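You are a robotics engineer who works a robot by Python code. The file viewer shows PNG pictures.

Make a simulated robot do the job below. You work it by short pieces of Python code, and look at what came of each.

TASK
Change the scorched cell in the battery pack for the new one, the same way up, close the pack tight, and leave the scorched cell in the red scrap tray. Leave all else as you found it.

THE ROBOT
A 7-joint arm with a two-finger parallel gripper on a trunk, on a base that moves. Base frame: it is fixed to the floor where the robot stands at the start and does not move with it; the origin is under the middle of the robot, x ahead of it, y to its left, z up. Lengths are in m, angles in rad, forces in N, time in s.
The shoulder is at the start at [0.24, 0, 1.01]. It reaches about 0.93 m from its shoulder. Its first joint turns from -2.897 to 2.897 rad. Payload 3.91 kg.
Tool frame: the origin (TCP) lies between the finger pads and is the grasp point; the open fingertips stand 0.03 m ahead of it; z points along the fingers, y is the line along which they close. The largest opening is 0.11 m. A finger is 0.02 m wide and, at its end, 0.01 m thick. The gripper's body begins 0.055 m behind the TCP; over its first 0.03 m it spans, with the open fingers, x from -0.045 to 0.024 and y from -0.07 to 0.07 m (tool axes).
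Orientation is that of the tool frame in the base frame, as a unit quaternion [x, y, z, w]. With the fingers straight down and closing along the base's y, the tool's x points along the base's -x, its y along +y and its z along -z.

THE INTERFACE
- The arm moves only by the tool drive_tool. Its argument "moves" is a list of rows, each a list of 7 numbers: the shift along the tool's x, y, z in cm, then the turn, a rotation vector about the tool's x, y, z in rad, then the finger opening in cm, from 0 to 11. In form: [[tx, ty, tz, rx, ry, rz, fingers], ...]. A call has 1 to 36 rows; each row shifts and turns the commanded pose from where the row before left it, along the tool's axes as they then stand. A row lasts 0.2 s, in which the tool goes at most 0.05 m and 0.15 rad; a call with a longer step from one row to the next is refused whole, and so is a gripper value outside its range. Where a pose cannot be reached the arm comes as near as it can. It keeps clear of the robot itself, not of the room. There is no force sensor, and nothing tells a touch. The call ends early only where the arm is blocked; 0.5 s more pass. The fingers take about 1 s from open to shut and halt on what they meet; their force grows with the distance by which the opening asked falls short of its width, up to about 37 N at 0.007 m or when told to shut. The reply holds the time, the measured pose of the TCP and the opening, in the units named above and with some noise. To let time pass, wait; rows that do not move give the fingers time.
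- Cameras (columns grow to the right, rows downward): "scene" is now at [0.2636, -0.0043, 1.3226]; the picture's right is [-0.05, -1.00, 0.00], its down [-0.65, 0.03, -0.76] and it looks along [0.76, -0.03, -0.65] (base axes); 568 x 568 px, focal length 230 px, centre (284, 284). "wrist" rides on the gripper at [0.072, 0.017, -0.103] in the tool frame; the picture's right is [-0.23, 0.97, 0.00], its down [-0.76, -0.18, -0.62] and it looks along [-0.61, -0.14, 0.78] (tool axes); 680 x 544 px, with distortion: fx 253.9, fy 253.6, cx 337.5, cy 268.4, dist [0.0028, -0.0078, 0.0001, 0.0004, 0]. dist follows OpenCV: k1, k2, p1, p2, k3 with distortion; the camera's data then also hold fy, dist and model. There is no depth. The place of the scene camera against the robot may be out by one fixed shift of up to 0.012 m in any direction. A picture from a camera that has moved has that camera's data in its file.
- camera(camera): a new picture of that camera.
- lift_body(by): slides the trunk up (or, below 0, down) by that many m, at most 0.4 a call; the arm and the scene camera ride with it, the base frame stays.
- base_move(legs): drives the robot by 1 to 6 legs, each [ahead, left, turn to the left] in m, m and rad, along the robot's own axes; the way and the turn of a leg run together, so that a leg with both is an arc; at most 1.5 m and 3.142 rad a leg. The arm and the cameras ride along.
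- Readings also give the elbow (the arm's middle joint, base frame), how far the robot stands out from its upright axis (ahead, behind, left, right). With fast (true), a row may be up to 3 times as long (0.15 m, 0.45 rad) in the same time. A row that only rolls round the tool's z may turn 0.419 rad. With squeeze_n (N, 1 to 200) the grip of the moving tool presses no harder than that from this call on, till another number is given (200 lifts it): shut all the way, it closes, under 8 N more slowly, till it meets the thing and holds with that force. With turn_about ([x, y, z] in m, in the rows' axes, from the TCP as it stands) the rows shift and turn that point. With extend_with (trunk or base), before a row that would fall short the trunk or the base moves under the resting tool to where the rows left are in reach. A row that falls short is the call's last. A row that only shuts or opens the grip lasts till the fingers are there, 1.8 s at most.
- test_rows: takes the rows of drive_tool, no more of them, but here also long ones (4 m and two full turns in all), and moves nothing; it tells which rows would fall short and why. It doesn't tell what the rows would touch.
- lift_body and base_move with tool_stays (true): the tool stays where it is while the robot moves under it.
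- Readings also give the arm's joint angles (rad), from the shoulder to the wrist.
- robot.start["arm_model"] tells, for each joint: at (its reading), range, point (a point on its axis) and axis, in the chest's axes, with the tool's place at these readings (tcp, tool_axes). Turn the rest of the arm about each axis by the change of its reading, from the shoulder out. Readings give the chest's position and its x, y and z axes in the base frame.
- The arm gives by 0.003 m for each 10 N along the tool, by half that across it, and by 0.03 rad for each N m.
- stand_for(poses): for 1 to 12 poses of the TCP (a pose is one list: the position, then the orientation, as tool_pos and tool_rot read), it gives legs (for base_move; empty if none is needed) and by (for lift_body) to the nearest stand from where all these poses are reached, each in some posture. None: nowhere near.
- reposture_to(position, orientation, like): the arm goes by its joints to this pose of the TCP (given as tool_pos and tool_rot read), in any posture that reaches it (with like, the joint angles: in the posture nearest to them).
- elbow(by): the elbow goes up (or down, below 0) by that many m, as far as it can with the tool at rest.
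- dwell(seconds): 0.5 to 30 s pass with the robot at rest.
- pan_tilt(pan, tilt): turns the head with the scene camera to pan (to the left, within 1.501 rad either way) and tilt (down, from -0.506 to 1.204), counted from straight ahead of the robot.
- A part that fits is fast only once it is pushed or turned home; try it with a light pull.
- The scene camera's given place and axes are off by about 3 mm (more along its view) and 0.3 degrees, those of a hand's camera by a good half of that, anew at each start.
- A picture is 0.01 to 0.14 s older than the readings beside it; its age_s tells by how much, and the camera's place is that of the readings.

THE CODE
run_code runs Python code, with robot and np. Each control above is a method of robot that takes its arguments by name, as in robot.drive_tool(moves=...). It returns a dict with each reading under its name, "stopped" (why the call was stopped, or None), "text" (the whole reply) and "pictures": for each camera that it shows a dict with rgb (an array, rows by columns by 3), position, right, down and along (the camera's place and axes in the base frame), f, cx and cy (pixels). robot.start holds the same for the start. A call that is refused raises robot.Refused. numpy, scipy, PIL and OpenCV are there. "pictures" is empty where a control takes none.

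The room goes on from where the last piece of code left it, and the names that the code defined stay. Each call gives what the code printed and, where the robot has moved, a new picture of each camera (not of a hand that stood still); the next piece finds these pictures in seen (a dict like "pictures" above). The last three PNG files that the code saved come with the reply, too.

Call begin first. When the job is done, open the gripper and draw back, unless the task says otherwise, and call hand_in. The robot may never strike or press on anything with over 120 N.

Request:
begin()

```text
The code runs in /workdir/runs/start0.
t: 0.0
tool_pos: [0.4977, 0.2464, 1.0843]
tool_rot: [0.0, 1.0, 0.0, -0.001]
opening: 0.11
joint angles: [0.384, 1.993, -1.033, 1.984, -0.948, 1.836, -1.335]
elbow: [0.5522, -0.0922, 1.1735]
trunk travel left (down, up): [-0.525, 0.157]
robot x, y, heading: [-0.0008, -0.0004, -0.0]
stands out: [0.621, 0.34, 0.34, 0.34]
chest position: [0.1401, -0.0005, 1.0096]
chest axes: [[1.0, 0.0, 0.0], [0.0, 1.0, 0.0], [0.0, 0.0, 1.0]]
head pan, tilt: [-0.045, 0.709]
at 0 s; pictures: scene, wrist
```

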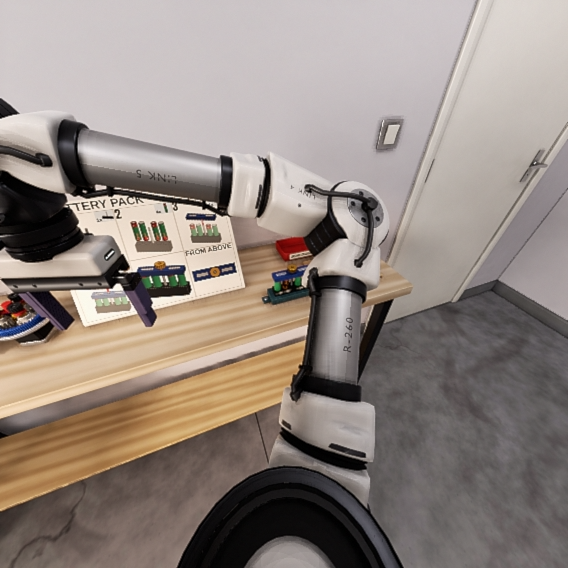

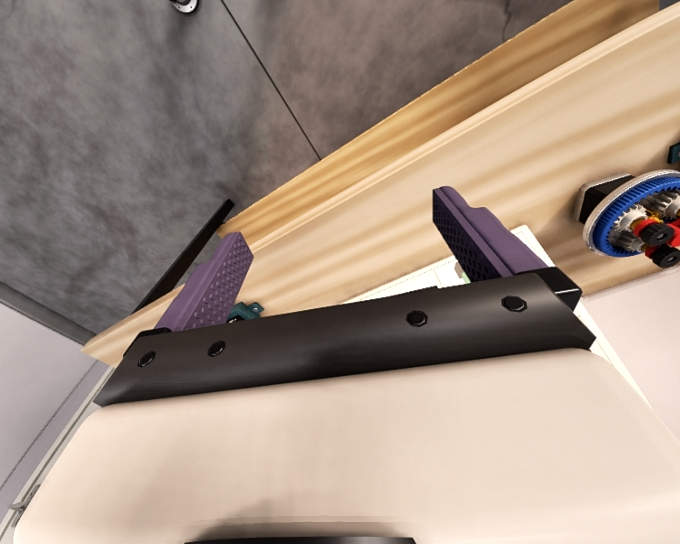

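```python
from PIL import Image
import cv2, os
print(os.getcwd())
s=robot.start
for k,v in s.items():
    if k!='pictures': print(k, v)
for c,p in s['pictures'].items():
    print(c,{k:v for k,v in p.items() if k!='rgb'})
def crop(p,box,scale,name):
    im=Image.fromarray(p['rgb']).crop(box)
    im=im.resize((int(im.width*scale),int(im.height*scale)),Image.LANCZOS)
    im.save(name)
crop(s['pictures']['scene'],(50,180,330,340),4,'a.png')
```

```text
/workdir/runs/start0
stopped None
text t: 0.0
tool_pos: [0.4977, 0.2464, 1.0843]
tool_rot: [0.0, 1.0, 0.0, -0.001]
opening: 0.11
joint angles: [0.384, 1.993, -1.033, 1.984, -0.948, 1.836, -1.335]
elbow: [0.5522, -0.0922, 1.1735]
trunk travel left (down, up): [-0.525, 0.157]
robot x, y, heading: [-0.0008, -0.0004, -0.0]
stands out: [0.621, 0.34, 0.34, 0.34]
chest position: [0.1401, -0.0005, 1.0096]
chest axes: [[1.0, 0.0, 0.0], [0.0, 1.0, 0.0], [0.0, 0.0, 1.0]]
head pan, tilt: [-0.045, 0.709]
t 0.0
tool_pos [0.4977, 0.2464, 1.0843]
tool_rot [0.0, 1.0, 0.0, -0.001]
opening 0.11
joint angles [0.384, 1.993, -1.033, 1.984, -0.948, 1.836, -1.335]
elbow [0.5522, -0.0922, 1.1735]
trunk travel left (down, up) [-0.525, 0.157]
robot x, y, heading [-0.0008, -0.0004, -0.0]
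stands out [0.621, 0.34, 0.34, 0.34]
chest position [0.1401, -0.0005, 1.0096]
chest axes [[1.0, 0.0, 0.0], [0.0, 1.0, 0.0], [0.0, 0.0, 1.0]]
head pan, tilt [-0.045, 0.709]
arm_model {'at': [0.38362, 1.99247, -1.03271, 1.98496, -0.94824, 1.83696, -1.33605], 'range': [[-2.86234, 2.86234], [-1.15192, 2.16421], [-2.56563, 2.56563], [0.03491, 2.56563], [-2.86234, 2.86234], [-2.00713, 2.00713], [-3.00197, 3.00197]], 'point': [[0.1, 0.0, 0.1], [0.1, 0.0, 0.0], [0.1914, -0.0369, 0.0442], [0.4091, -0.0921, 0.1638], [0.4124, 0.0174, 0.214], [0.3575, 0.2471, 0.2785], [0.3575, 0.2471, 0.2085]], 'axis': [[0.0, 0.0, -1.0], [-0.3743, -0.9273, 0.0], [0.8461, -0.3416, 0.4092], [-0.5177, -0.3438, 0.7835], [-0.2243, 0.9382, 0.2635], [-0.9726, -0.2324, -0.0003], [0.0002, 0.0006, -1.0]], 'slides': [False, False, False, False, False, False, False], 'tcp': [0.3575, 0.2472, 0.0735], 'tool_axes': [[-1.0, 0.0003, -0.0002], [0.0003, 1.0, 0.0006], [0.0002, 0.0006, -1.0]]}
scene {'position': array([ 0.2636, -0.0043,  1.3226]), 'right': array([-0.0457, -0.999 ,  0.    ]), 'down': array([-0.6503,  0.0297, -0.7591]), 'along': array([ 0.7583, -0.0347, -0.651 ]), 'f': 230.1, 'cx': 284.0, 'cy': 284.0, 'age_s': 0.036}
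wrist {'position': array([0.4251, 0.2638, 1.1861]), 'right': array([0.2269, 0.9739, 0.0013]), 'down': array([ 0.7616, -0.1782,  0.623 ]), 'along': array([ 0.607 , -0.1403, -0.7822]), 'f': 253.9, 'cx': 337.5, 'cy': 268.4, 'fy': 253.6, 'dist': array([ 0.0028, -0.0078,  0.0001,  0.0004,  0.    ]), 'model': 'radial', 'age_s': 0.05}
at 0 s; pictures: a.png
```

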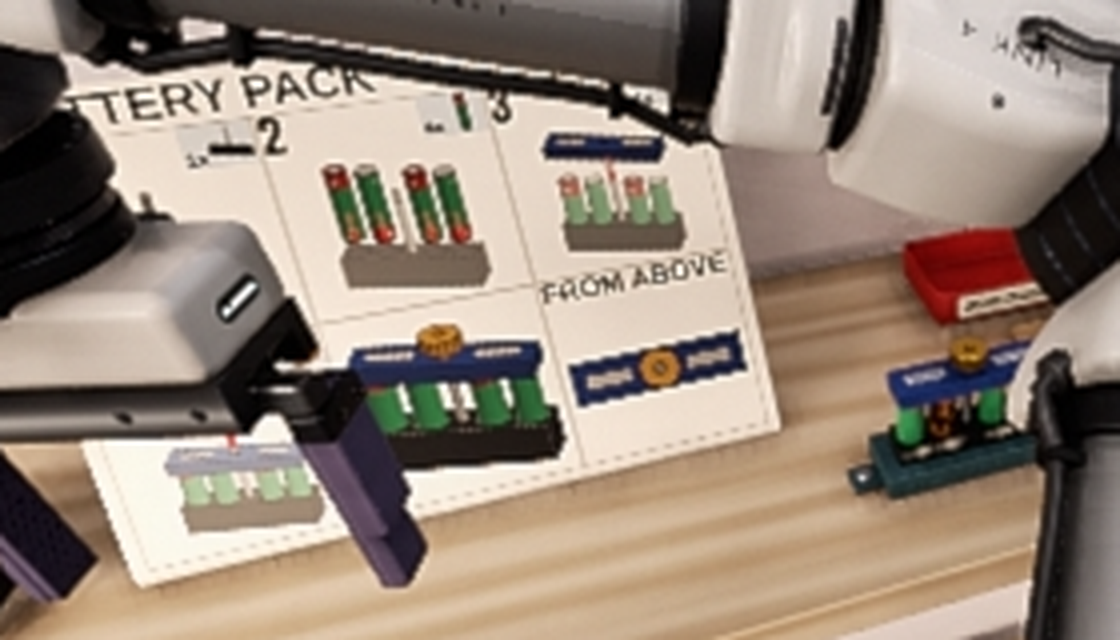

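```python
from scipy.spatial.transform import Rotation as Rot, Slerp
np.set_printoptions(precision=4,suppress=True)
def ray(p,u,v):
    if 'dist' in p and p.get('dist') is not None:
        K=np.array([[p['f'],0,p['cx']],[0,p.get('fy',p['f']),p['cy']],[0,0,1]])
        x,y=cv2.undistortPoints(np.array([[[u,v]]],float),K,np.array(p['dist'],float))[0,0]
    else:
        x,y=(u-p['cx'])/p['f'],(v-p['cy'])/p['f']
    d=np.array(p['along'])+x*np.array(p['right'])+y*np.array(p['down'])
    return np.array(p['position'],float),d/np.linalg.norm(d)
def onz(p,u,v,z):
    o,d=ray(p,u,v); return o+d*(z-o[2])/d[2]
def proj(p,X):
    X=np.atleast_2d(X)-np.array(p['position'])
    c=np.stack([X@np.array(p['right']),X@np.array(p['down']),X@np.array(p['along'])],1)
    K=np.array([[p['f'],0,p['cx']],[0,p.get('fy',p['f']),p['cy']],[0,0,1]])
    d=np.array(p['dist'],float) if p.get('dist') is not None else np.zeros(5)
    return cv2.projectPoints(c,np.zeros(3),np.zeros(3),K,d)[0][:,0]
def tri(obs):
    A=np.zeros((3,3));b=np.zeros(3)
    for p,u,v in obs:
        o,d=ray(p,u,v);M=np.eye(3)-np.outer(d,d);A+=M;b+=M@o
    X=np.linalg.solve(A,b)
    return X,[ (proj(p,X)[0]-[u,v]).round(1) for p,u,v in obs]
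S0=s['pictures']['scene'];W0=s['pictures']['wrist']
print(tri([(S0,264,299),(W0,256,308)]))
print(tri([(S0,412,288),(W0,82,349)]))
for z in (0.7,0.75,0.8,0.85):
    print(z,onz(S0,412,288,z),onz(S0,0,412,z),onz(S0,290,295,z),onz(W0,82,349,z),onz(W0,679,5,z))
```

```text
(array([0.7411, 0.0317, 0.8563]), [array([-0. ,  0.4]), array([0.1, 0.6])])
(array([ 0.7886, -0.4326,  0.8417]), [array([-0. , -0.5]), array([ 0. , -0.8])])
0.7 [ 0.94   -0.5573  0.7   ] [0.5264 0.7004 0.7   ] [ 0.9213 -0.058   0.7   ] [ 0.9416 -0.7227  0.7   ] [0.4508 0.7497 0.7   ]
0.75 [ 0.8857 -0.5129  0.75  ] [0.5053 0.6438 0.75  ] [ 0.8685 -0.0537  0.75  ] [ 0.8885 -0.6212  0.75  ] [0.4481 0.6997 0.75  ]
0.8 [ 0.8313 -0.4684  0.8   ] [0.4842 0.5872 0.8   ] [ 0.8157 -0.0494  0.8   ] [ 0.8354 -0.5197  0.8   ] [0.4455 0.6497 0.8   ]
0.85 [ 0.777 -0.424  0.85 ] [0.4631 0.5306 0.85  ] [ 0.7628 -0.0451  0.85  ] [ 0.7822 -0.4183  0.85  ] [0.4429 0.5997 0.85  ]
at 0 s; pictures: none, as the robot has not moved
```

```python
state={'r':s}
def upd(r):
    state['r']=r
    return r
def cur():
    r=state['r']; return np.array(r['tool_pos'],float),Rot.from_quat(r['tool_rot'])
def Rdown(yaw,tilt=0,roll=0):
    # yaw: heading of the camera's look (base), tilt: fingers lean forward
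    return Rot.from_euler('z',yaw)*Rot.from_euler('y',-tilt)*Rot.from_euler('x',roll)*Rot.from_quat([0,1,0,0])
def rows_to(p0,R0,p1,R1,g,step=0.04,astep=0.13):
    p1=np.array(p1,float)
    rv=(R0.inv()*R1).as_rotvec()
    n=int(max(1,np.ceil(np.linalg.norm(p1-p0)/step),np.ceil(np.linalg.norm(rv)/astep)))
    rows=[];R=R0
    for i in range(n):
        d=R.inv().apply((p1-p0)/n)*100
        rows.append([*map(float,d),*map(float,rv/n),float(g)])
        R=R*Rot.from_rotvec(rv/n)
    return rows
G={'g':11.0}
def show(r):
    print('t',r['t'],'pos',r['tool_pos'],'rot',r['tool_rot'],'open',r['opening'],'stop',r['stopped'],'q',r['joint angles'])
def go(p,R=None,g=None,step=0.04,astep=0.13,quiet=False,**kw):
    p0,R0=cur()
    if R is None:R=R0
    if g is not None:G['g']=g
    rows=rows_to(p0,R0,p,R,G['g'],step,astep)
    for i in range(0,len(rows),36):
        r=upd(robot.drive_tool(moves=rows[i:i+36],**kw))
        if r['stopped']: print('STOP',r['text']);break
    if not quiet:
        p2,R2=cur()
        show(r);print('   err mm',((p2-np.array(p))*1000).round(1),'deg',np.degrees((R2*R.inv()).as_rotvec()).round(2))
    return r
YAW=np.radians(18.4)
p0,R0=cur()
rows=rows_to(p0,R0,[0.72,-0.07,1.09],Rdown(YAW),11)
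print(robot.test_rows(moves=rows)['text'])
r=go([0.72,-0.07,1.09],Rdown(YAW))
print(r['text'])
```

```text
every row is in reach
t 2.6 pos [0.7185, -0.0711, 1.0933] rot [-0.16, 0.987, 0.002, -0.001] open 0.11 stop None q [0.979, 1.901, -1.133, 1.55, -1.213, 1.993, -2.74]
   err mm [-1.5 -1.1  3.3] deg [0.21 0.15 0.02]
t: 2.6
tool_pos: [0.7185, -0.0711, 1.0933]
tool_rot: [-0.16, 0.987, 0.002, -0.001]
opening: 0.11
joint angles: [0.979, 1.901, -1.133, 1.55, -1.213, 1.993, -2.74]
elbow: [0.4541, -0.2607, 1.1406]
joints allow a turn about the tool's z of: [5.76, -0.175]
trunk travel left (down, up): [-0.525, 0.157]
robot x, y, heading: [-0.0008, -0.0004, -0.0]
stands out: [0.77, 0.34, 0.34, 0.34]
chest position: [0.1389, -0.0005, 1.0088]
chest axes: [[1.0, 0.0, 0.0], [0.0, 1.0, 0.0], [0.0, 0.0, 1.0]]
head pan, tilt: [-0.045, 0.709]
at 3 s; pictures: scene, wrist
```

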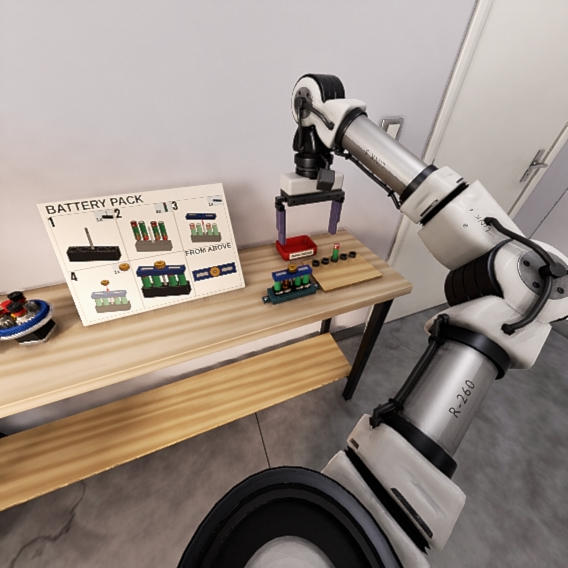

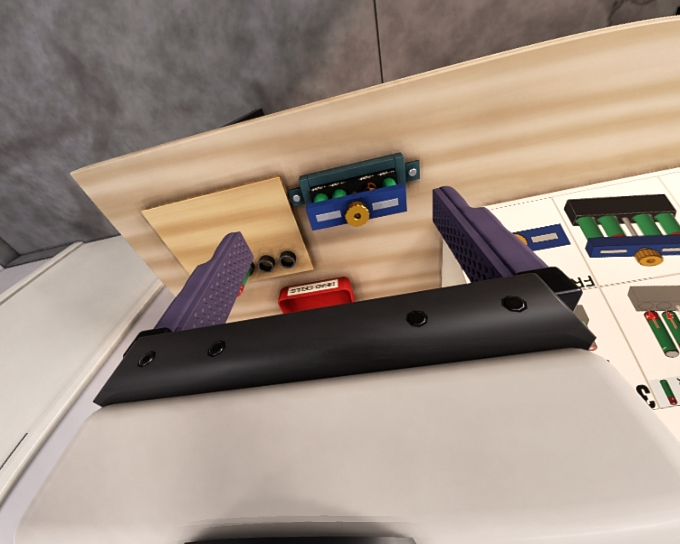

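```python
S1=seen['scene'];W1=seen['wrist']
crop(S1,(30,175,255,330),5,'a.png')
crop(S1,(250,220,400,315),7,'b.png')
crop(W1,(220,130,440,320),5,'c.png')
print(W1['position'])
```

```text
[ 0.6442 -0.0779  1.1956]
at 3 s; pictures: a.png, b.png, c.png
```

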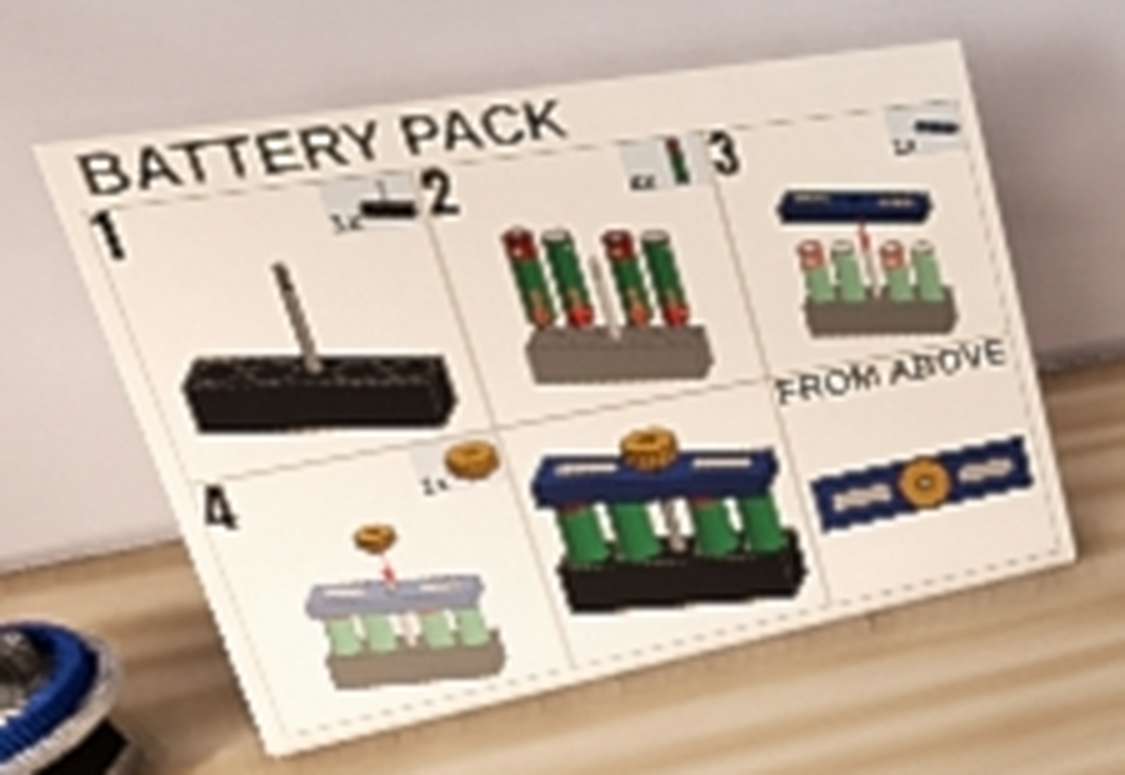

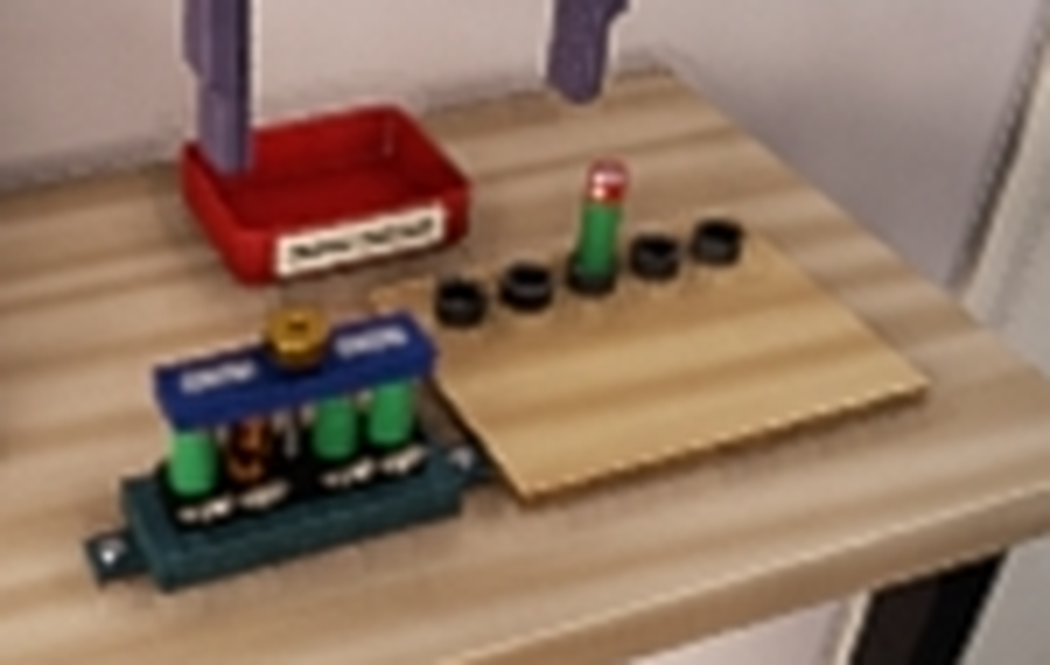

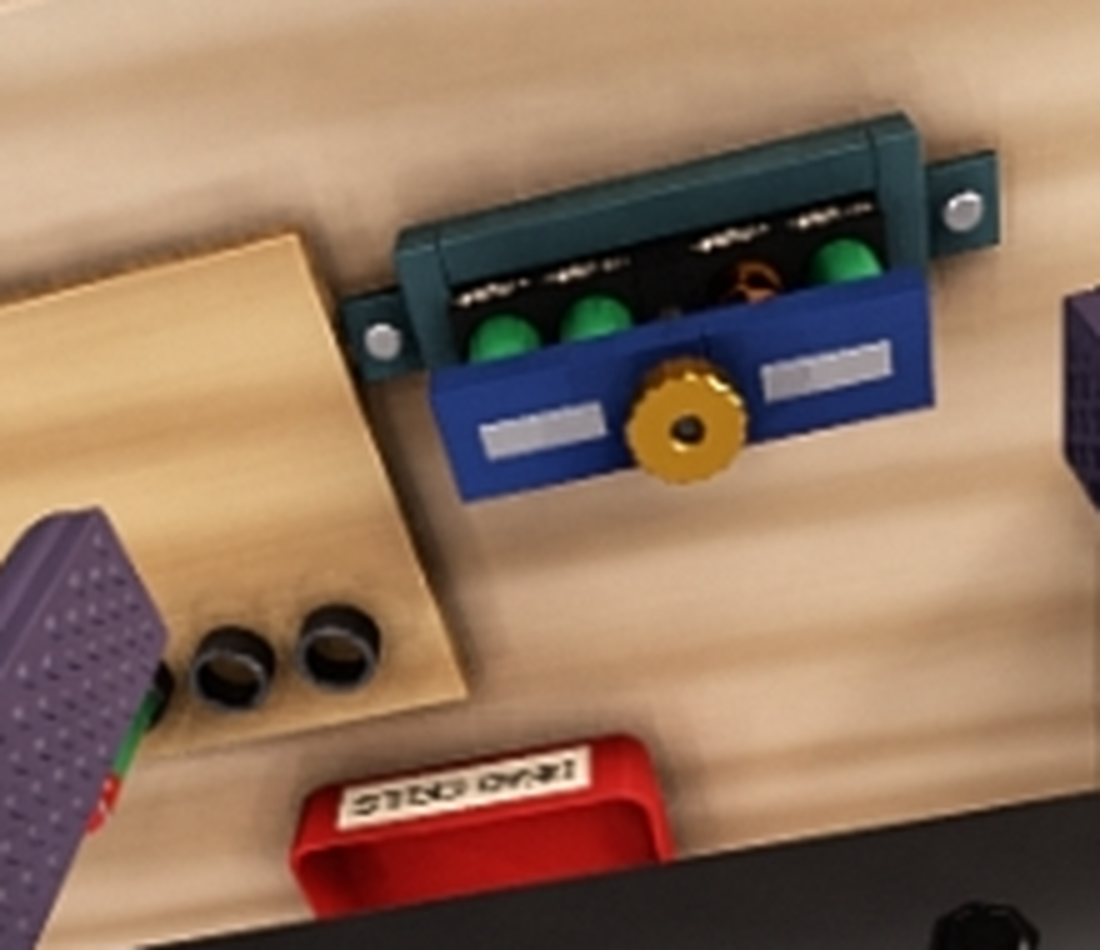

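```python
def s1(x,y): return (S1,250+x/7-0.5,220+y/7-0.5)
def w1(x,y): return (W1,220+x/5-0.5,130+y/5-0.5)
for n,a,b in [('nut',(298,326),(688,429)),('boltL',(110,552),(962,209)),('boltR',(462,462),(382,341)),('ring1',(461,295),(338,657)),('ring2',(526,278),(232,677)),('boardFL',(525,495),(297,236)),('lidBL',(157,370),(935,405)),('lidBR',(410,314),(463,501)),('lidFL',(170,405),(925,280))]:
    print(n,tri([s1(*a),w1(*b)]))
```

```text
nut (array([ 0.7608, -0.0473,  0.9574]), [array([-0.5, -0.2]), array([-1.2, -0.6])])
boltL (array([0.7407, 0.0285, 0.8598]), [array([-0.2, -0.1]), array([-0.4, -0.2])])
boltR (array([ 0.7902, -0.1229,  0.8595]), [array([-0.6, -0. ]), array([-1.4, -0.3])])
ring1 (array([ 0.8838, -0.1344,  0.8823]), [array([-0.6, -0. ]), array([-1.3, -0.3])])
ring2 (array([ 0.8934, -0.167 ,  0.8841]), [array([-0.6,  0. ]), array([-1.2, -0.1])])
boardFL (array([ 0.7613, -0.1442,  0.8651]), [array([-0.8,  0. ]), array([-1.9, -0.4])])
lidBL (array([0.7583, 0.0073, 0.9405]), [array([-0.6, -0.3]), array([-1.3, -0.9])])
lidBR (array([ 0.7928, -0.0947,  0.9383]), [array([-0.8, -0.1]), array([-1.8, -0.6])])
lidFL (array([0.7321, 0.0002, 0.9424]), [array([0.3, 0.2]), array([0.9, 0.5])])
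at 3 s; pictures: none, as the robot has not moved
```

```python
YAW=np.radians(18.2)
A=np.array([np.cos(YAW),np.sin(YAW),0]);L=np.array([-np.sin(YAW),np.cos(YAW),0]);Z=np.array([0,0,1.])
C=np.array([0.761,-0.047,0])
def T(a,l,z): return C+a*A+l*L+z*Z
def toT(X):
    d=np.array(X)-C; return np.array([d@A,d@L,d[2]])
def test(p,R):
    p0,R0=cur(); print(robot.test_rows(moves=rows_to(p0,R0,p,R,G['g']))['text'])
test(T(-0.075,0,0.96),Rdown(YAW,np.radians(35)))
r=go(T(-0.085,0,1.05),Rdown(YAW,np.radians(35)))
r=go(T(-0.075,0,0.96),Rdown(YAW,np.radians(35)))
```

```text
every row is in reach
t 4.2 pos [0.6814, -0.0726, 1.0463] rot [-0.151, 0.942, 0.045, 0.296] open 0.11 stop None q [1.335, 1.604, -0.981, 2.161, -1.525, 1.515, -2.602]
   err mm [ 1.1  0.9 -3.7] deg [-0.3   0.06 -0.07]
t 5.2 pos [0.6895, -0.0691, 0.9612] rot [-0.149, 0.941, 0.049, 0.298] open 0.11 stop None q [1.368, 1.482, -1.166, 2.251, -1.707, 1.415, -2.592]
   err mm [-0.3  1.3  1.2] deg [ 0.24 -0.11 -0.14]
at 5 s; pictures: scene, wrist
```

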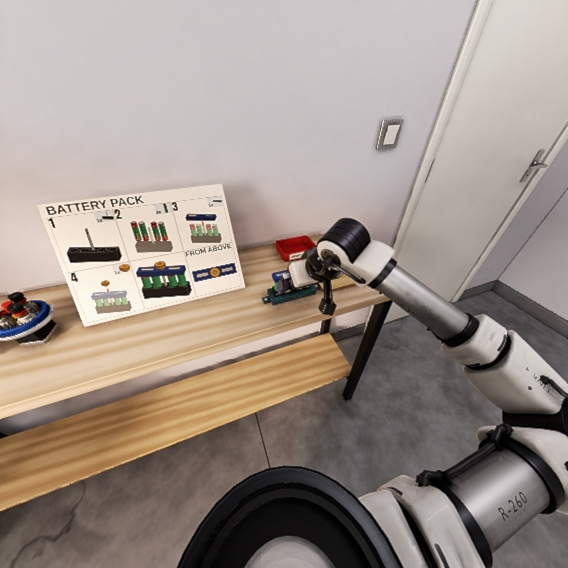

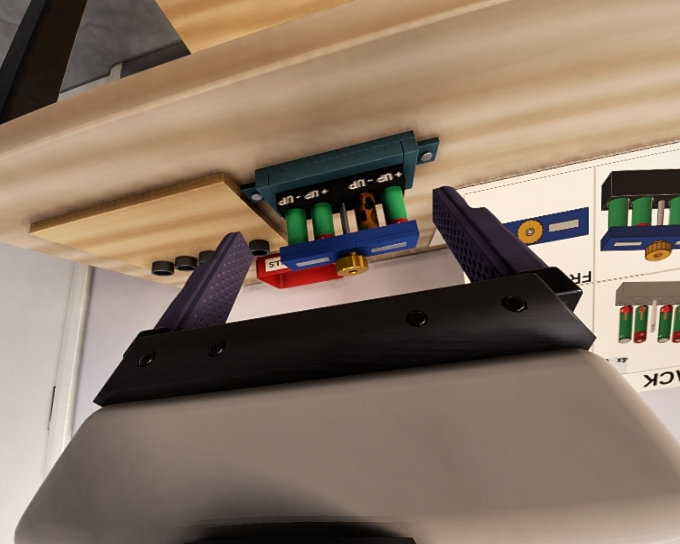

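```python
W2=seen['wrist'];S2=seen['scene']
def cropr(p,box,scale,name):
    im=Image.fromarray(p['rgb']).crop(box)
    im=im.resize((int(im.width*scale),int(im.height*scale)),Image.LANCZOS).rotate(180)
    im.save(name)
cropr(W2,(230,120,450,300),5.5,'a.png')
cropr(W2,(480,140,680,410),4,'b.png')
```

```text
at 5 s; pictures: a.png, b.png
```

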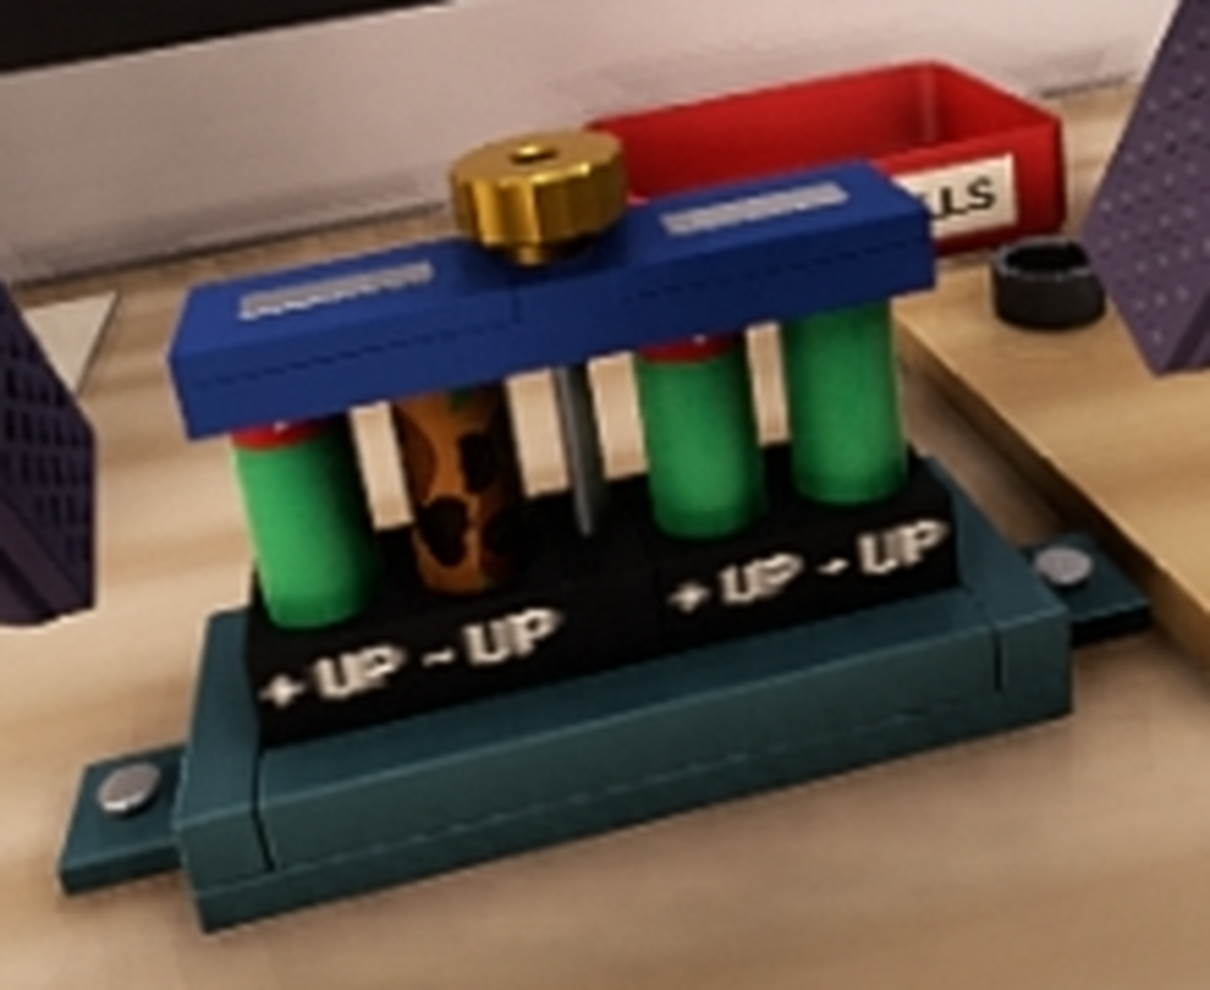

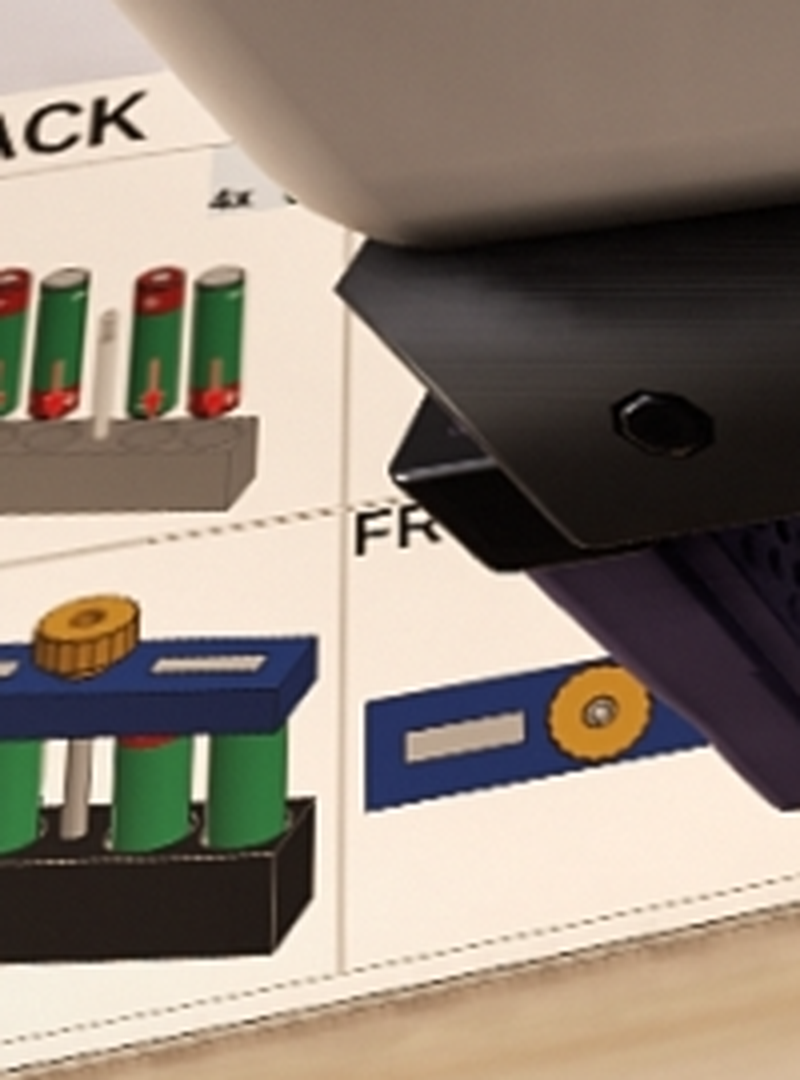

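```python
for i in range(4):
    r=upd(robot.dwell(seconds=0.5)); show(r); print(r['chest position'])
for i in range(3):
    r=robot.camera(camera='wrist'); print(r.keys(), r['pictures']['wrist']['position'],r['pictures']['wrist']['along'],r.get('tool_pos'))
print(type(r['pictures']['wrist']['position'][0]), repr(float(r['pictures']['wrist']['position'][0])))
r=upd(robot.drive_tool(moves=[[0,0,0,0,0,0,11]]));show(r);print(r['pictures'].keys())
```

```text
t 5.7 pos [0.6893, -0.0693, 0.9617] rot [-0.149, 0.941, 0.048, 0.298] open 0.11 stop None q [1.368, 1.482, -1.164, 2.251, -1.705, 1.417, -2.592]
[0.1399, 0.0008, 1.01]
t 6.2 pos [0.6912, -0.0693, 0.9623] rot [-0.149, 0.941, 0.048, 0.298] open 0.11 stop None q [1.368, 1.482, -1.164, 2.251, -1.705, 1.417, -2.592]
[0.1399, 0.0008, 1.01]
t 6.7 pos [0.6912, -0.0693, 0.9623] rot [-0.149, 0.941, 0.048, 0.298] open 0.11 stop None q [1.368, 1.482, -1.164, 2.251, -1.705, 1.417, -2.592]
[0.1399, 0.0008, 1.01]
t 7.2 pos [0.6912, -0.0693, 0.9623] rot [-0.149, 0.941, 0.048, 0.298] open 0.11 stop None q [1.368, 1.482, -1.164, 2.251, -1.705, 1.417, -2.592]
[0.1399, 0.0008, 1.01]
dict_keys(['stopped', 'text', 'taken', 'pictures']) [ 0.5734 -0.0899  1.0041] [ 0.9434  0.1601 -0.2904] None
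dict_keys(['stopped', 'text', 'taken', 'pictures']) [ 0.5734 -0.0899  1.0041] [ 0.9434  0.1601 -0.2904] None
dict_keys(['stopped', 'text', 'taken', 'pictures']) [ 0.5734 -0.0899  1.0041] [ 0.9434  0.1601 -0.2904] None
<class 'numpy.float64'> 0.5734
t 7.5 pos [0.6912, -0.0693, 0.9623] rot [-0.149, 0.941, 0.048, 0.298] open 0.11 stop None q [1.368, 1.482, -1.164, 2.251, -1.705, 1.417, -2.592]
dict_keys([])
at 8 s; pictures: scene, wrist
```

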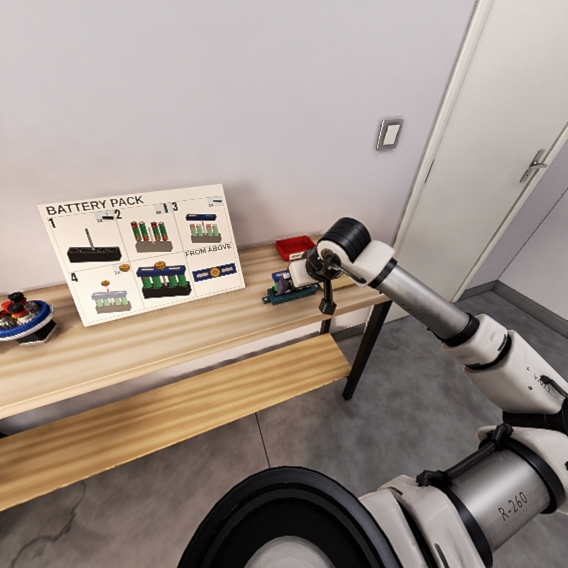

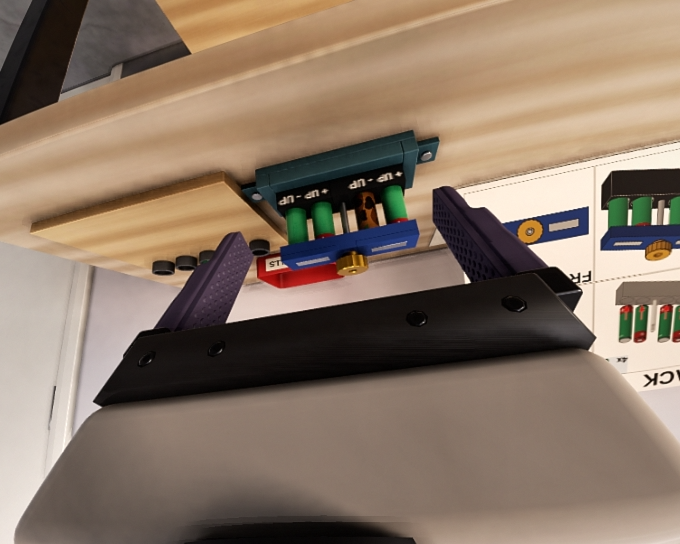

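```python
am=s['arm_model']
def fk(r):
    q=np.array(r['joint angles']);Rm=np.eye(3);t=np.zeros(3)
    for i in range(7):
        Ri=Rot.from_rotvec(np.array(am['axis'][i])/np.linalg.norm(am['axis'][i])*(q[i]-am['at'][i])).as_matrix();pi=np.array(am['point'][i])
        t=t+Rm@(pi-Ri@pi);Rm=Rm@Ri
    ch=np.array(r['chest axes']).T
    return np.array(r['chest position'])+ch@(Rm@np.array(am['tcp'])+t), Rot.from_matrix(ch@Rm@np.array(am['tool_axes']).T)
def camR(p): return np.stack([p['right'],p['down'],p['along']],1)
def rel(p,pos,quat):
    R=Rot.from_quat(quat); return R.inv().apply(np.array(p['position'])-pos), R.inv().as_matrix()@camR(p)
W3=seen['wrist']
print(W2['position'],W3['position'],W2['along'],W3['along'])
for p,pos,q in [(W0,[0.4977, 0.2464, 1.0843],[0.0, 1.0, 0.0, -0.001]),(W1,[0.7185, -0.0711, 1.0933],[-0.16, 0.987, 0.002, -0.001]),(W2,[0.6895, -0.0691, 0.9612],[-0.149, 0.941, 0.049, 0.298]),(W3,[0.6912, -0.0693, 0.9623],[-0.149, 0.941, 0.048, 0.298])]:
    a,b=rel(p,pos,q);print(a,b.T.ravel())
print(fk(state['r'])[0],fk(s)[0], T(-0.075,0,0.96))
print(robot.camera(camera='wrist')['text'])
```

```text
[ 0.5721 -0.0901  1.0036] [ 0.5734 -0.0899  1.0041] [ 0.9438  0.16   -0.2891] [ 0.9434  0.1601 -0.2903]
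[ 0.0728  0.0174 -0.1017] [-0.2269  0.9739 -0.0018 -0.7604 -0.1782 -0.6245 -0.6086 -0.1403  0.781 ]
[ 0.0728  0.0175 -0.1021] [-0.2279  0.9738 -0.0001 -0.761  -0.1782 -0.6239 -0.6075 -0.142   0.7815]
[ 0.0722  0.0166 -0.1027] [-0.2265  0.9741  0.0003 -0.7612 -0.1767 -0.6241 -0.6077 -0.1414  0.7814]
[ 0.0727  0.0169 -0.1023] [-0.2252  0.9743 -0.0003 -0.7622 -0.1763 -0.6228 -0.6069 -0.1401  0.7823]
[ 0.6904 -0.0685  0.9612] [0.4978 0.2469 1.0833] [ 0.6898 -0.0704  0.96  ]
taken
at 8 s; pictures: none, as the robot has not moved
```

```python
CMD={'p':T(-0.075,0,0.96)+np.array([0.0005,0.0007,0.0008]),'R':Rdown(YAW,np.radians(35))}
def apply_rows(rows):
    p,R=CMD['p'].copy(),CMD['R']
    for w in rows:
        p=p+R.apply(np.array(w[:3])/100);R=R*Rot.from_rotvec(w[3:6])
    CMD['p'],CMD['R']=p,R
def report(r):
    p2,R2=cur()
    print('t',r['t'],'cmdT',(toT(CMD['p'])*1000).round(1),'meas-cmd(T) mm',((toT(p2)-toT(CMD['p']))*1000).round(1),'fk',((toT(fk(r)[0])-toT(CMD['p']))*1000).round(1),'deg',np.degrees((R2*CMD['R'].inv()).as_rotvec()).round(2),'open',r['opening'],'q',r['joint angles'],'STOP '+r['text'] if r['stopped'] else '')
def drive(rows,quiet=False,**kw):
    for i in range(0,len(rows),36):
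        r=upd(robot.drive_tool(moves=rows[i:i+36],**kw))
        apply_rows(rows[i:i+36])
        if r['stopped']:
            report(r)
            CMD['p'],CMD['R']=cur()
            raise RuntimeError('stopped: '+str(r['stopped']))
    if not quiet: report(r)
    return r
def go(p,R=None,g=None,step=0.035,astep=0.12,quiet=False,settle=0,**kw):
    if R is None:R=CMD['R']
    if g is not None:G['g']=g
    rows=rows_to(CMD['p'],CMD['R'],p,R,G['g'],step,astep)+[[0,0,0,0,0,0,G['g']]]*settle
    return drive(rows,quiet,**kw)
def roll(ang,astep=0.35,dz=0,quiet=False,settle=0,**kw):
    n=int(np.ceil(abs(ang)/astep))
    return drive([[0,0,dz*100/n,0,0,ang/n,G['g']]]*n+[[0,0,0,0,0,0,G['g']]]*settle,quiet,**kw)
def grip(g,quiet=False,**kw):
    G['g']=g
    return drive([[0,0,0,0,0,0,g]],quiet,**kw)
def test(p,R):
    print(robot.test_rows(moves=rows_to(CMD['p'],CMD['R'],p,R,G['g']))['text'])
def snap(cam='wrist'):
    upd(robot.dwell(seconds=0.5))
    p=dict(robot.camera(camera=cam)['pictures'][cam])
    p['cmd']=(CMD['p'].copy(),CMD['R']);p['meas']=cur();p['fk']=fk(state['r']);p['open']=state['r']['opening']
    return p
V=[]
V.append(snap())
go(T(-0.075,0,1.02),Rdown(YAW,np.radians(20)))
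go(T(0,0,1.015),Rdown(YAW))
V.append(snap())
for k in range(5):
    roll(1.1); V.append(snap())
print(state['r']['text'])
def sheet(ps,box,scale,name,cols=3,rot=False):
    ims=[]
    for p in ps:
        im=Image.fromarray(p['rgb']).crop(box);im=im.resize((int(im.width*scale),int(im.height*scale)),Image.LANCZOS)
        ims.append(im.rotate(180) if rot else im)
    w,h=ims[0].size;n=len(ims);o=Image.new('RGB',(w*min(cols,n),h*((n+cols-1)//cols)))
    for i,im in enumerate(ims):o.paste(im,(w*(i%cols),h*(i//cols)))
    o.save(name)
sheet(V[1:],(230,80,450,300),2.2,'a.png')
```

```text
t 9.0 cmdT [ -75.   -0. 1020.] meas-cmd(T) mm [-0.1  0.4  0.6] fk [0.5 1.  0.2] deg [-0.14 -0.21  0.  ] open 0.11 q [1.234, 1.689, -1.082, 2.018, -1.417, 1.648, -2.625] 
t 10.2 cmdT [  -0.    0. 1015.] meas-cmd(T) mm [-0.1  0.   1.4] fk [-0.5 -0.8  2. ] deg [-0.1  -0.13  0.1 ] open 0.11 q [0.908, 1.854, -1.311, 1.552, -1.285, 1.826, -2.744] 
t 12.0 cmdT [  -0.    0. 1015.] meas-cmd(T) mm [ 0.4  0.5 -1.5] fk [ 0.1 -0.6 -0.7] deg [ 0.08 -0.41  0.16] open 0.11 q [0.93, 1.953, -1.407, 1.553, -1.189, 1.726, -1.676] 
t 13.7 cmdT [  -0.    0. 1015.] meas-cmd(T) mm [ 0.9  0.9 -1.4] fk [-0.2  0.1  0.2] deg [ 0.04 -0.25  0.03] open 0.11 q [0.934, 1.976, -1.428, 1.552, -1.166, 1.705, -0.583] 
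t 15.5 cmdT [  -0.    0. 1015.] meas-cmd(T) mm [ 1.4 -0.7 -0.9] fk [ 0.3 -0.7 -0.7] deg [ 0.25 -0.21 -0.41] open 0.11 q [0.937, 1.983, -1.438, 1.552, -1.157, 1.693, 0.517] 
t 17.3 cmdT [  -0.    0. 1015.] meas-cmd(T) mm [-0.4 -0.9  0.2] fk [ 0.2 -0.6 -0.2] deg [-0.   -0.51 -0.1 ] open 0.11 q [0.939, 1.99, -1.443, 1.559, -1.157, 1.688, 1.614] 
t 19.1 cmdT [  -0.    0. 1015.] meas-cmd(T) mm [ 0.7 -1.1 -0.7] fk [ 0.3  0.4 -1.1] deg [ 0.18 -0.29  0.01] open 0.11 q [0.942, 2.004, -1.456, 1.56, -1.14, 1.672, 2.709] 
t: 19.6
tool_pos: [0.7619, -0.0478, 1.0145]
tool_rot: [-0.523, 0.852, -0.001, 0.005]
opening: 0.11
joint angles: [0.944, 2.004, -1.456, 1.56, -1.14, 1.672, 2.705]
elbow: [0.4573, -0.2454, 1.1627]
trunk travel left (down, up): [-0.525, 0.157]
robot x, y, heading: [-0.0008, -0.0004, -0.0]
stands out: [0.828, 0.34, 0.34, 0.34]
chest position: [0.1402, 0.0001, 1.0104]
chest axes: [[1.0, 0.0, 0.0], [0.0, 1.0, 0.0], [0.0, 0.0, 1.0]]
head pan, tilt: [-0.045, 0.709]
at 20 s; pictures: scene, wrist, a.png
```

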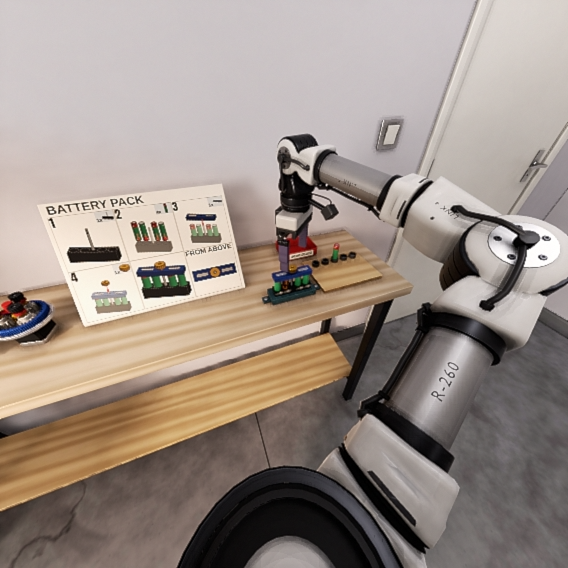

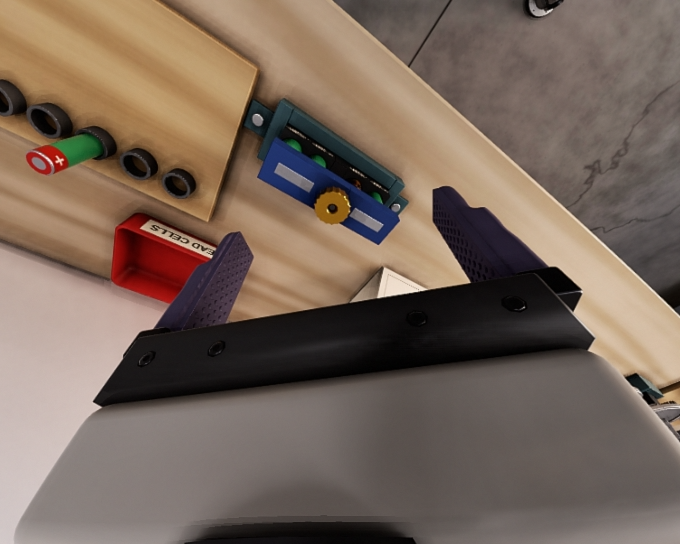

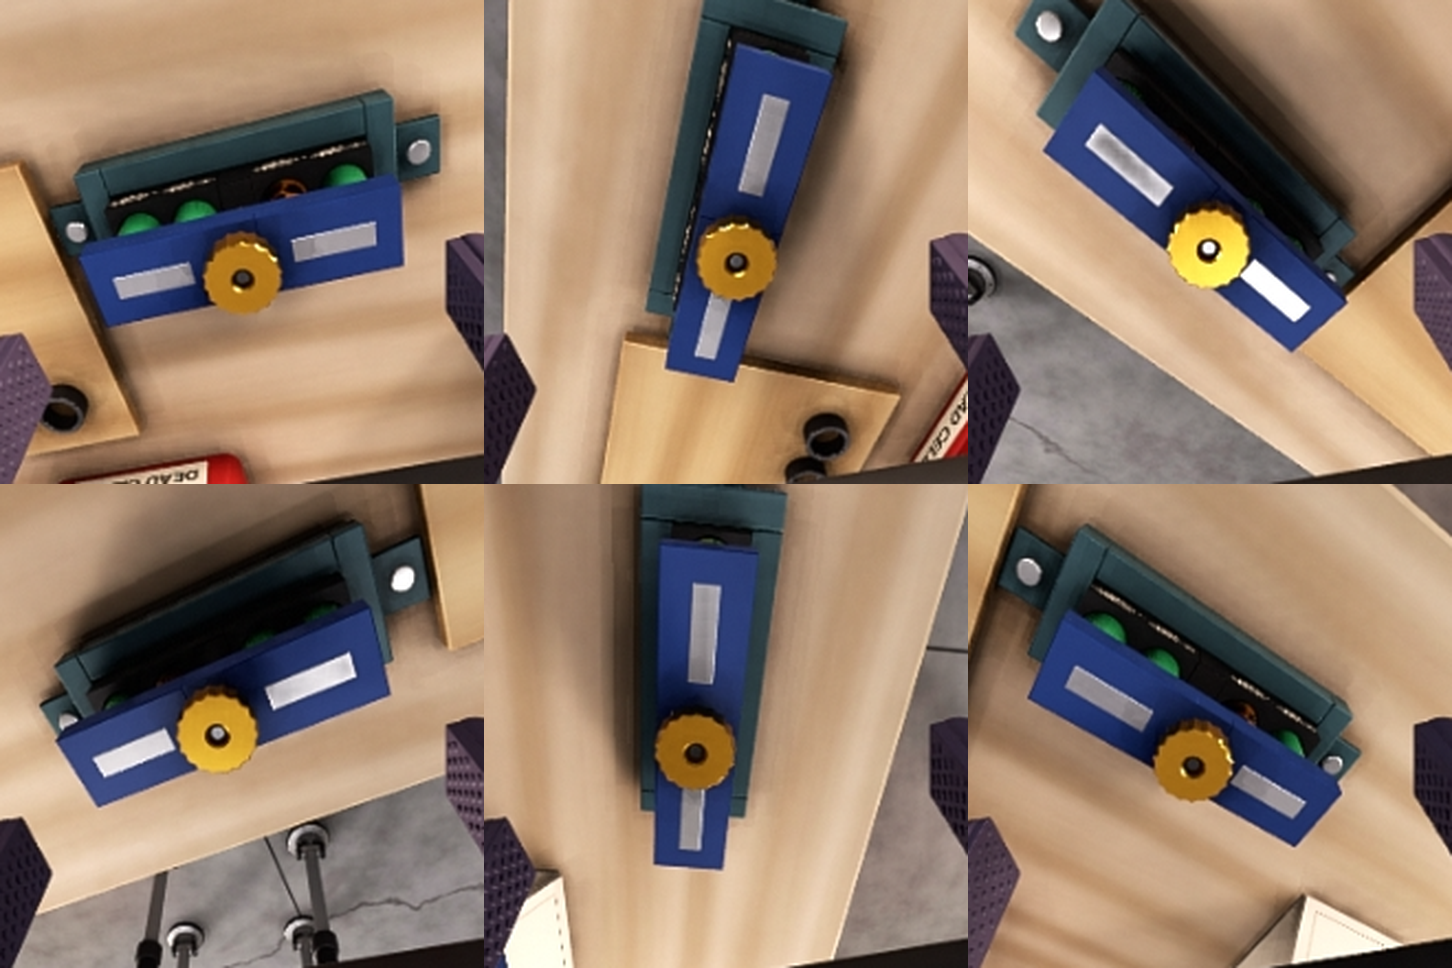

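```python
from scipy.optimize import least_squares
def m(i,x,y):
    c=(i-1)%3;r_=(i-1)//3
    return (i,230+(x-484*c)/2.2-0.5,80+(y-484*r_)/2.2-0.5)
obs={
'nut':[m(1,242,280),m(2,737,263),m(3,1209,250),m(4,217,735),m(5,695,753),m(6,1192,767)],
'boltL':[m(1,419,151),m(3,1048,26),m(6,1332,765)],
'boltR':[m(1,76,231),m(4,402,578),m(6,1028,572)],
'lidBL':[m(1,403,264),m(2,832,72),m(3,1097,70),m(4,58,740),m(5,654,864),m(6,1297,846)],
'lidBR':[m(1,108,326),m(2,734,382),m(4,366,609),m(5,660,545),m(6,1029,697)],
'lidFL':[m(2,737,47),m(3,1045,150),m(4,100,806),m(5,722,869),m(6,1339,791)],
'lidFR':[m(2,666,371),m(3,1294,351),m(4,389,692),m(5,755,549)],
}
# nominal mount: average of reported
ts=[];Rs=[]
for p in V:
    a,b=rel(p,p['meas'][0],p['meas'][1].as_quat());ts.append(a);Rs.append(b)
t_nom=np.mean(ts,0);R_nom=Rot.from_matrix(np.array(Rs)).mean()
print(t_nom,np.std(ts,0))
MNT={'t':t_nom.copy(),'R':R_nom}
def cam_from(p,pos,R,t=None,Rm=None):
    t=MNT['t'] if t is None else t;Rm=MNT['R'] if Rm is None else Rm
    q=dict(p);q['position']=pos+R.apply(t);M=(R*Rm).as_matrix();q['right'],q['down'],q['along']=M[:,0],M[:,1],M[:,2];return q
def bestpose(p):
    pos=(p['cmd'][0]+p['meas'][0]+p['fk'][0])/3
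    R=Rot.from_quat([p['meas'][1].as_quat(),p['fk'][1].as_quat()]).mean()
    return pos,R
def BA(V,obs,sp=0.0005,sr=0.0015):
    names=list(obs);base=[bestpose(p) for p in V]
    X0=np.array([tri([(V[i],u,v) for i,u,v in obs[n]])[0] for n in names])
    def unpack(x):
        t=t_nom+x[:3];Rm=Rot.from_rotvec(x[3:6])*R_nom
        d=x[6:6+6*len(V)].reshape(-1,6);X=x[6+6*len(V):].reshape(-1,3)
        cams=[cam_from(p,b[0]+e[:3],Rot.from_rotvec(e[3:])*b[1],t,Rm) for p,b,e in zip(V,base,d)]
        return t,Rm,d,X,cams
    def f(x):
        t,Rm,d,X,cams=unpack(x)
        res=[x[:3]/0.002,x[3:6]/0.003,(d[:,:3]/sp).ravel(),(d[:,3:]/sr).ravel()]
        for n,P in zip(names,X):
            for i,u,v in obs[n]:res.append((proj(cams[i],P)[0]-[u,v])/0.4)
        return np.concatenate(res)
    x0=np.concatenate([np.zeros(6+6*len(V)),X0.ravel()])
    o=least_squares(f,x0,x_scale=1e-3,loss='soft_l1',f_scale=2)
    t,Rm,d,X,cams=unpack(o.x)
    sd=np.sqrt(np.diag(np.linalg.inv(o.jac.T@o.jac)))
    print('mount d',o.x[:6]*1000,'sd',sd[:6]*1000)
    print('pose d',(d*1000).round(1))
    for k,(n,P) in enumerate(zip(names,X)):
        print(n,(toT(P)*1000).round(1),'sd',(sd[6+6*len(V)+3*k:][:3]*1000).round(1),[tuple((proj(cams[i],P)[0]-[u,v]).round(1).tolist()) for i,u,v in obs[n]])
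    return t,Rm,dict(zip(names,X)),cams
t_,Rm_,PX,cams=BA(V,obs)
cropr(V[0],(230,120,450,300),5.5,'a.png')
```

```text
[ 0.0721  0.0172 -0.1029] [0.0007 0.001  0.0011]
mount d [-0.7574  0.808  -0.0118 -5.3993  2.0642 -0.1465] sd [1.9853 0.6833 1.9997 2.0602 2.9316 2.9847]
pose d [[-0.   0.   0.   0.  -0.  -0. ]
 [ 0.1 -0.1  0.   0.  -0.3  0.4]
 [ 0.1 -0.6 -0.4  0.   0.  -1. ]
 [-0.3  0.5  0.  -0.1 -0.1  0.4]
 [ 0.4 -0.4  0.8  0.1 -0.3 -0.1]
 [ 0.1  0.1 -0.4 -0.3 -0.2  0.1]
 [-0.5  0.5  0.   0.2  0.9  0. ]]
nut [  6.8   1.6 945.9] sd [0.3 0.3 5.4] [(-0.2, 0.0), (-0.2, 0.1), (0.1, -0.3), (0.0, 0.1), (-0.2, 0.2), (0.1, -0.1)]
boltL [  6.9  82.7 853.6] sd [0.7 2.5 8.3] [(0.2, -0.0), (0.5, 0.0), (0.4, 0.0)]
boltR [  6.6 -79.3 853. ] sd [1.  2.2 8.3] [(0.0, 0.3), (-0.2, 0.0), (0.0, -0.3)]
lidBL [ 20.8  57.2 930.1] sd [0.3 1.8 5.9] [(-0.1, -0.1), (0.0, 0.4), (-1.0, -0.1), (-0.5, 0.2), (0.0, -0.2), (-1.0, -0.2)]
lidBR [ 20.3 -53.5 930.9] sd [1.1 1.3 5.9] [(0.1, -0.0), (-0.5, -0.3), (0.4, -0.0), (-0.1, -0.1), (0.1, 0.5)]
lidFL [ -7.1  56.7 930.4] sd [0.8 1.5 5.9] [(0.3, 0.0), (0.1, 0.2), (-0.2, -0.0), (0.2, -0.5), (0.4, 0.2)]
lidFR [ -6.8 -54.6 930.8] sd [0.5 1.6 5.9] [(0.2, -0.3), (0.0, 0.1), (0.7, -0.2), (0.1, 0.4)]
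at 20 s; pictures: a.png
```

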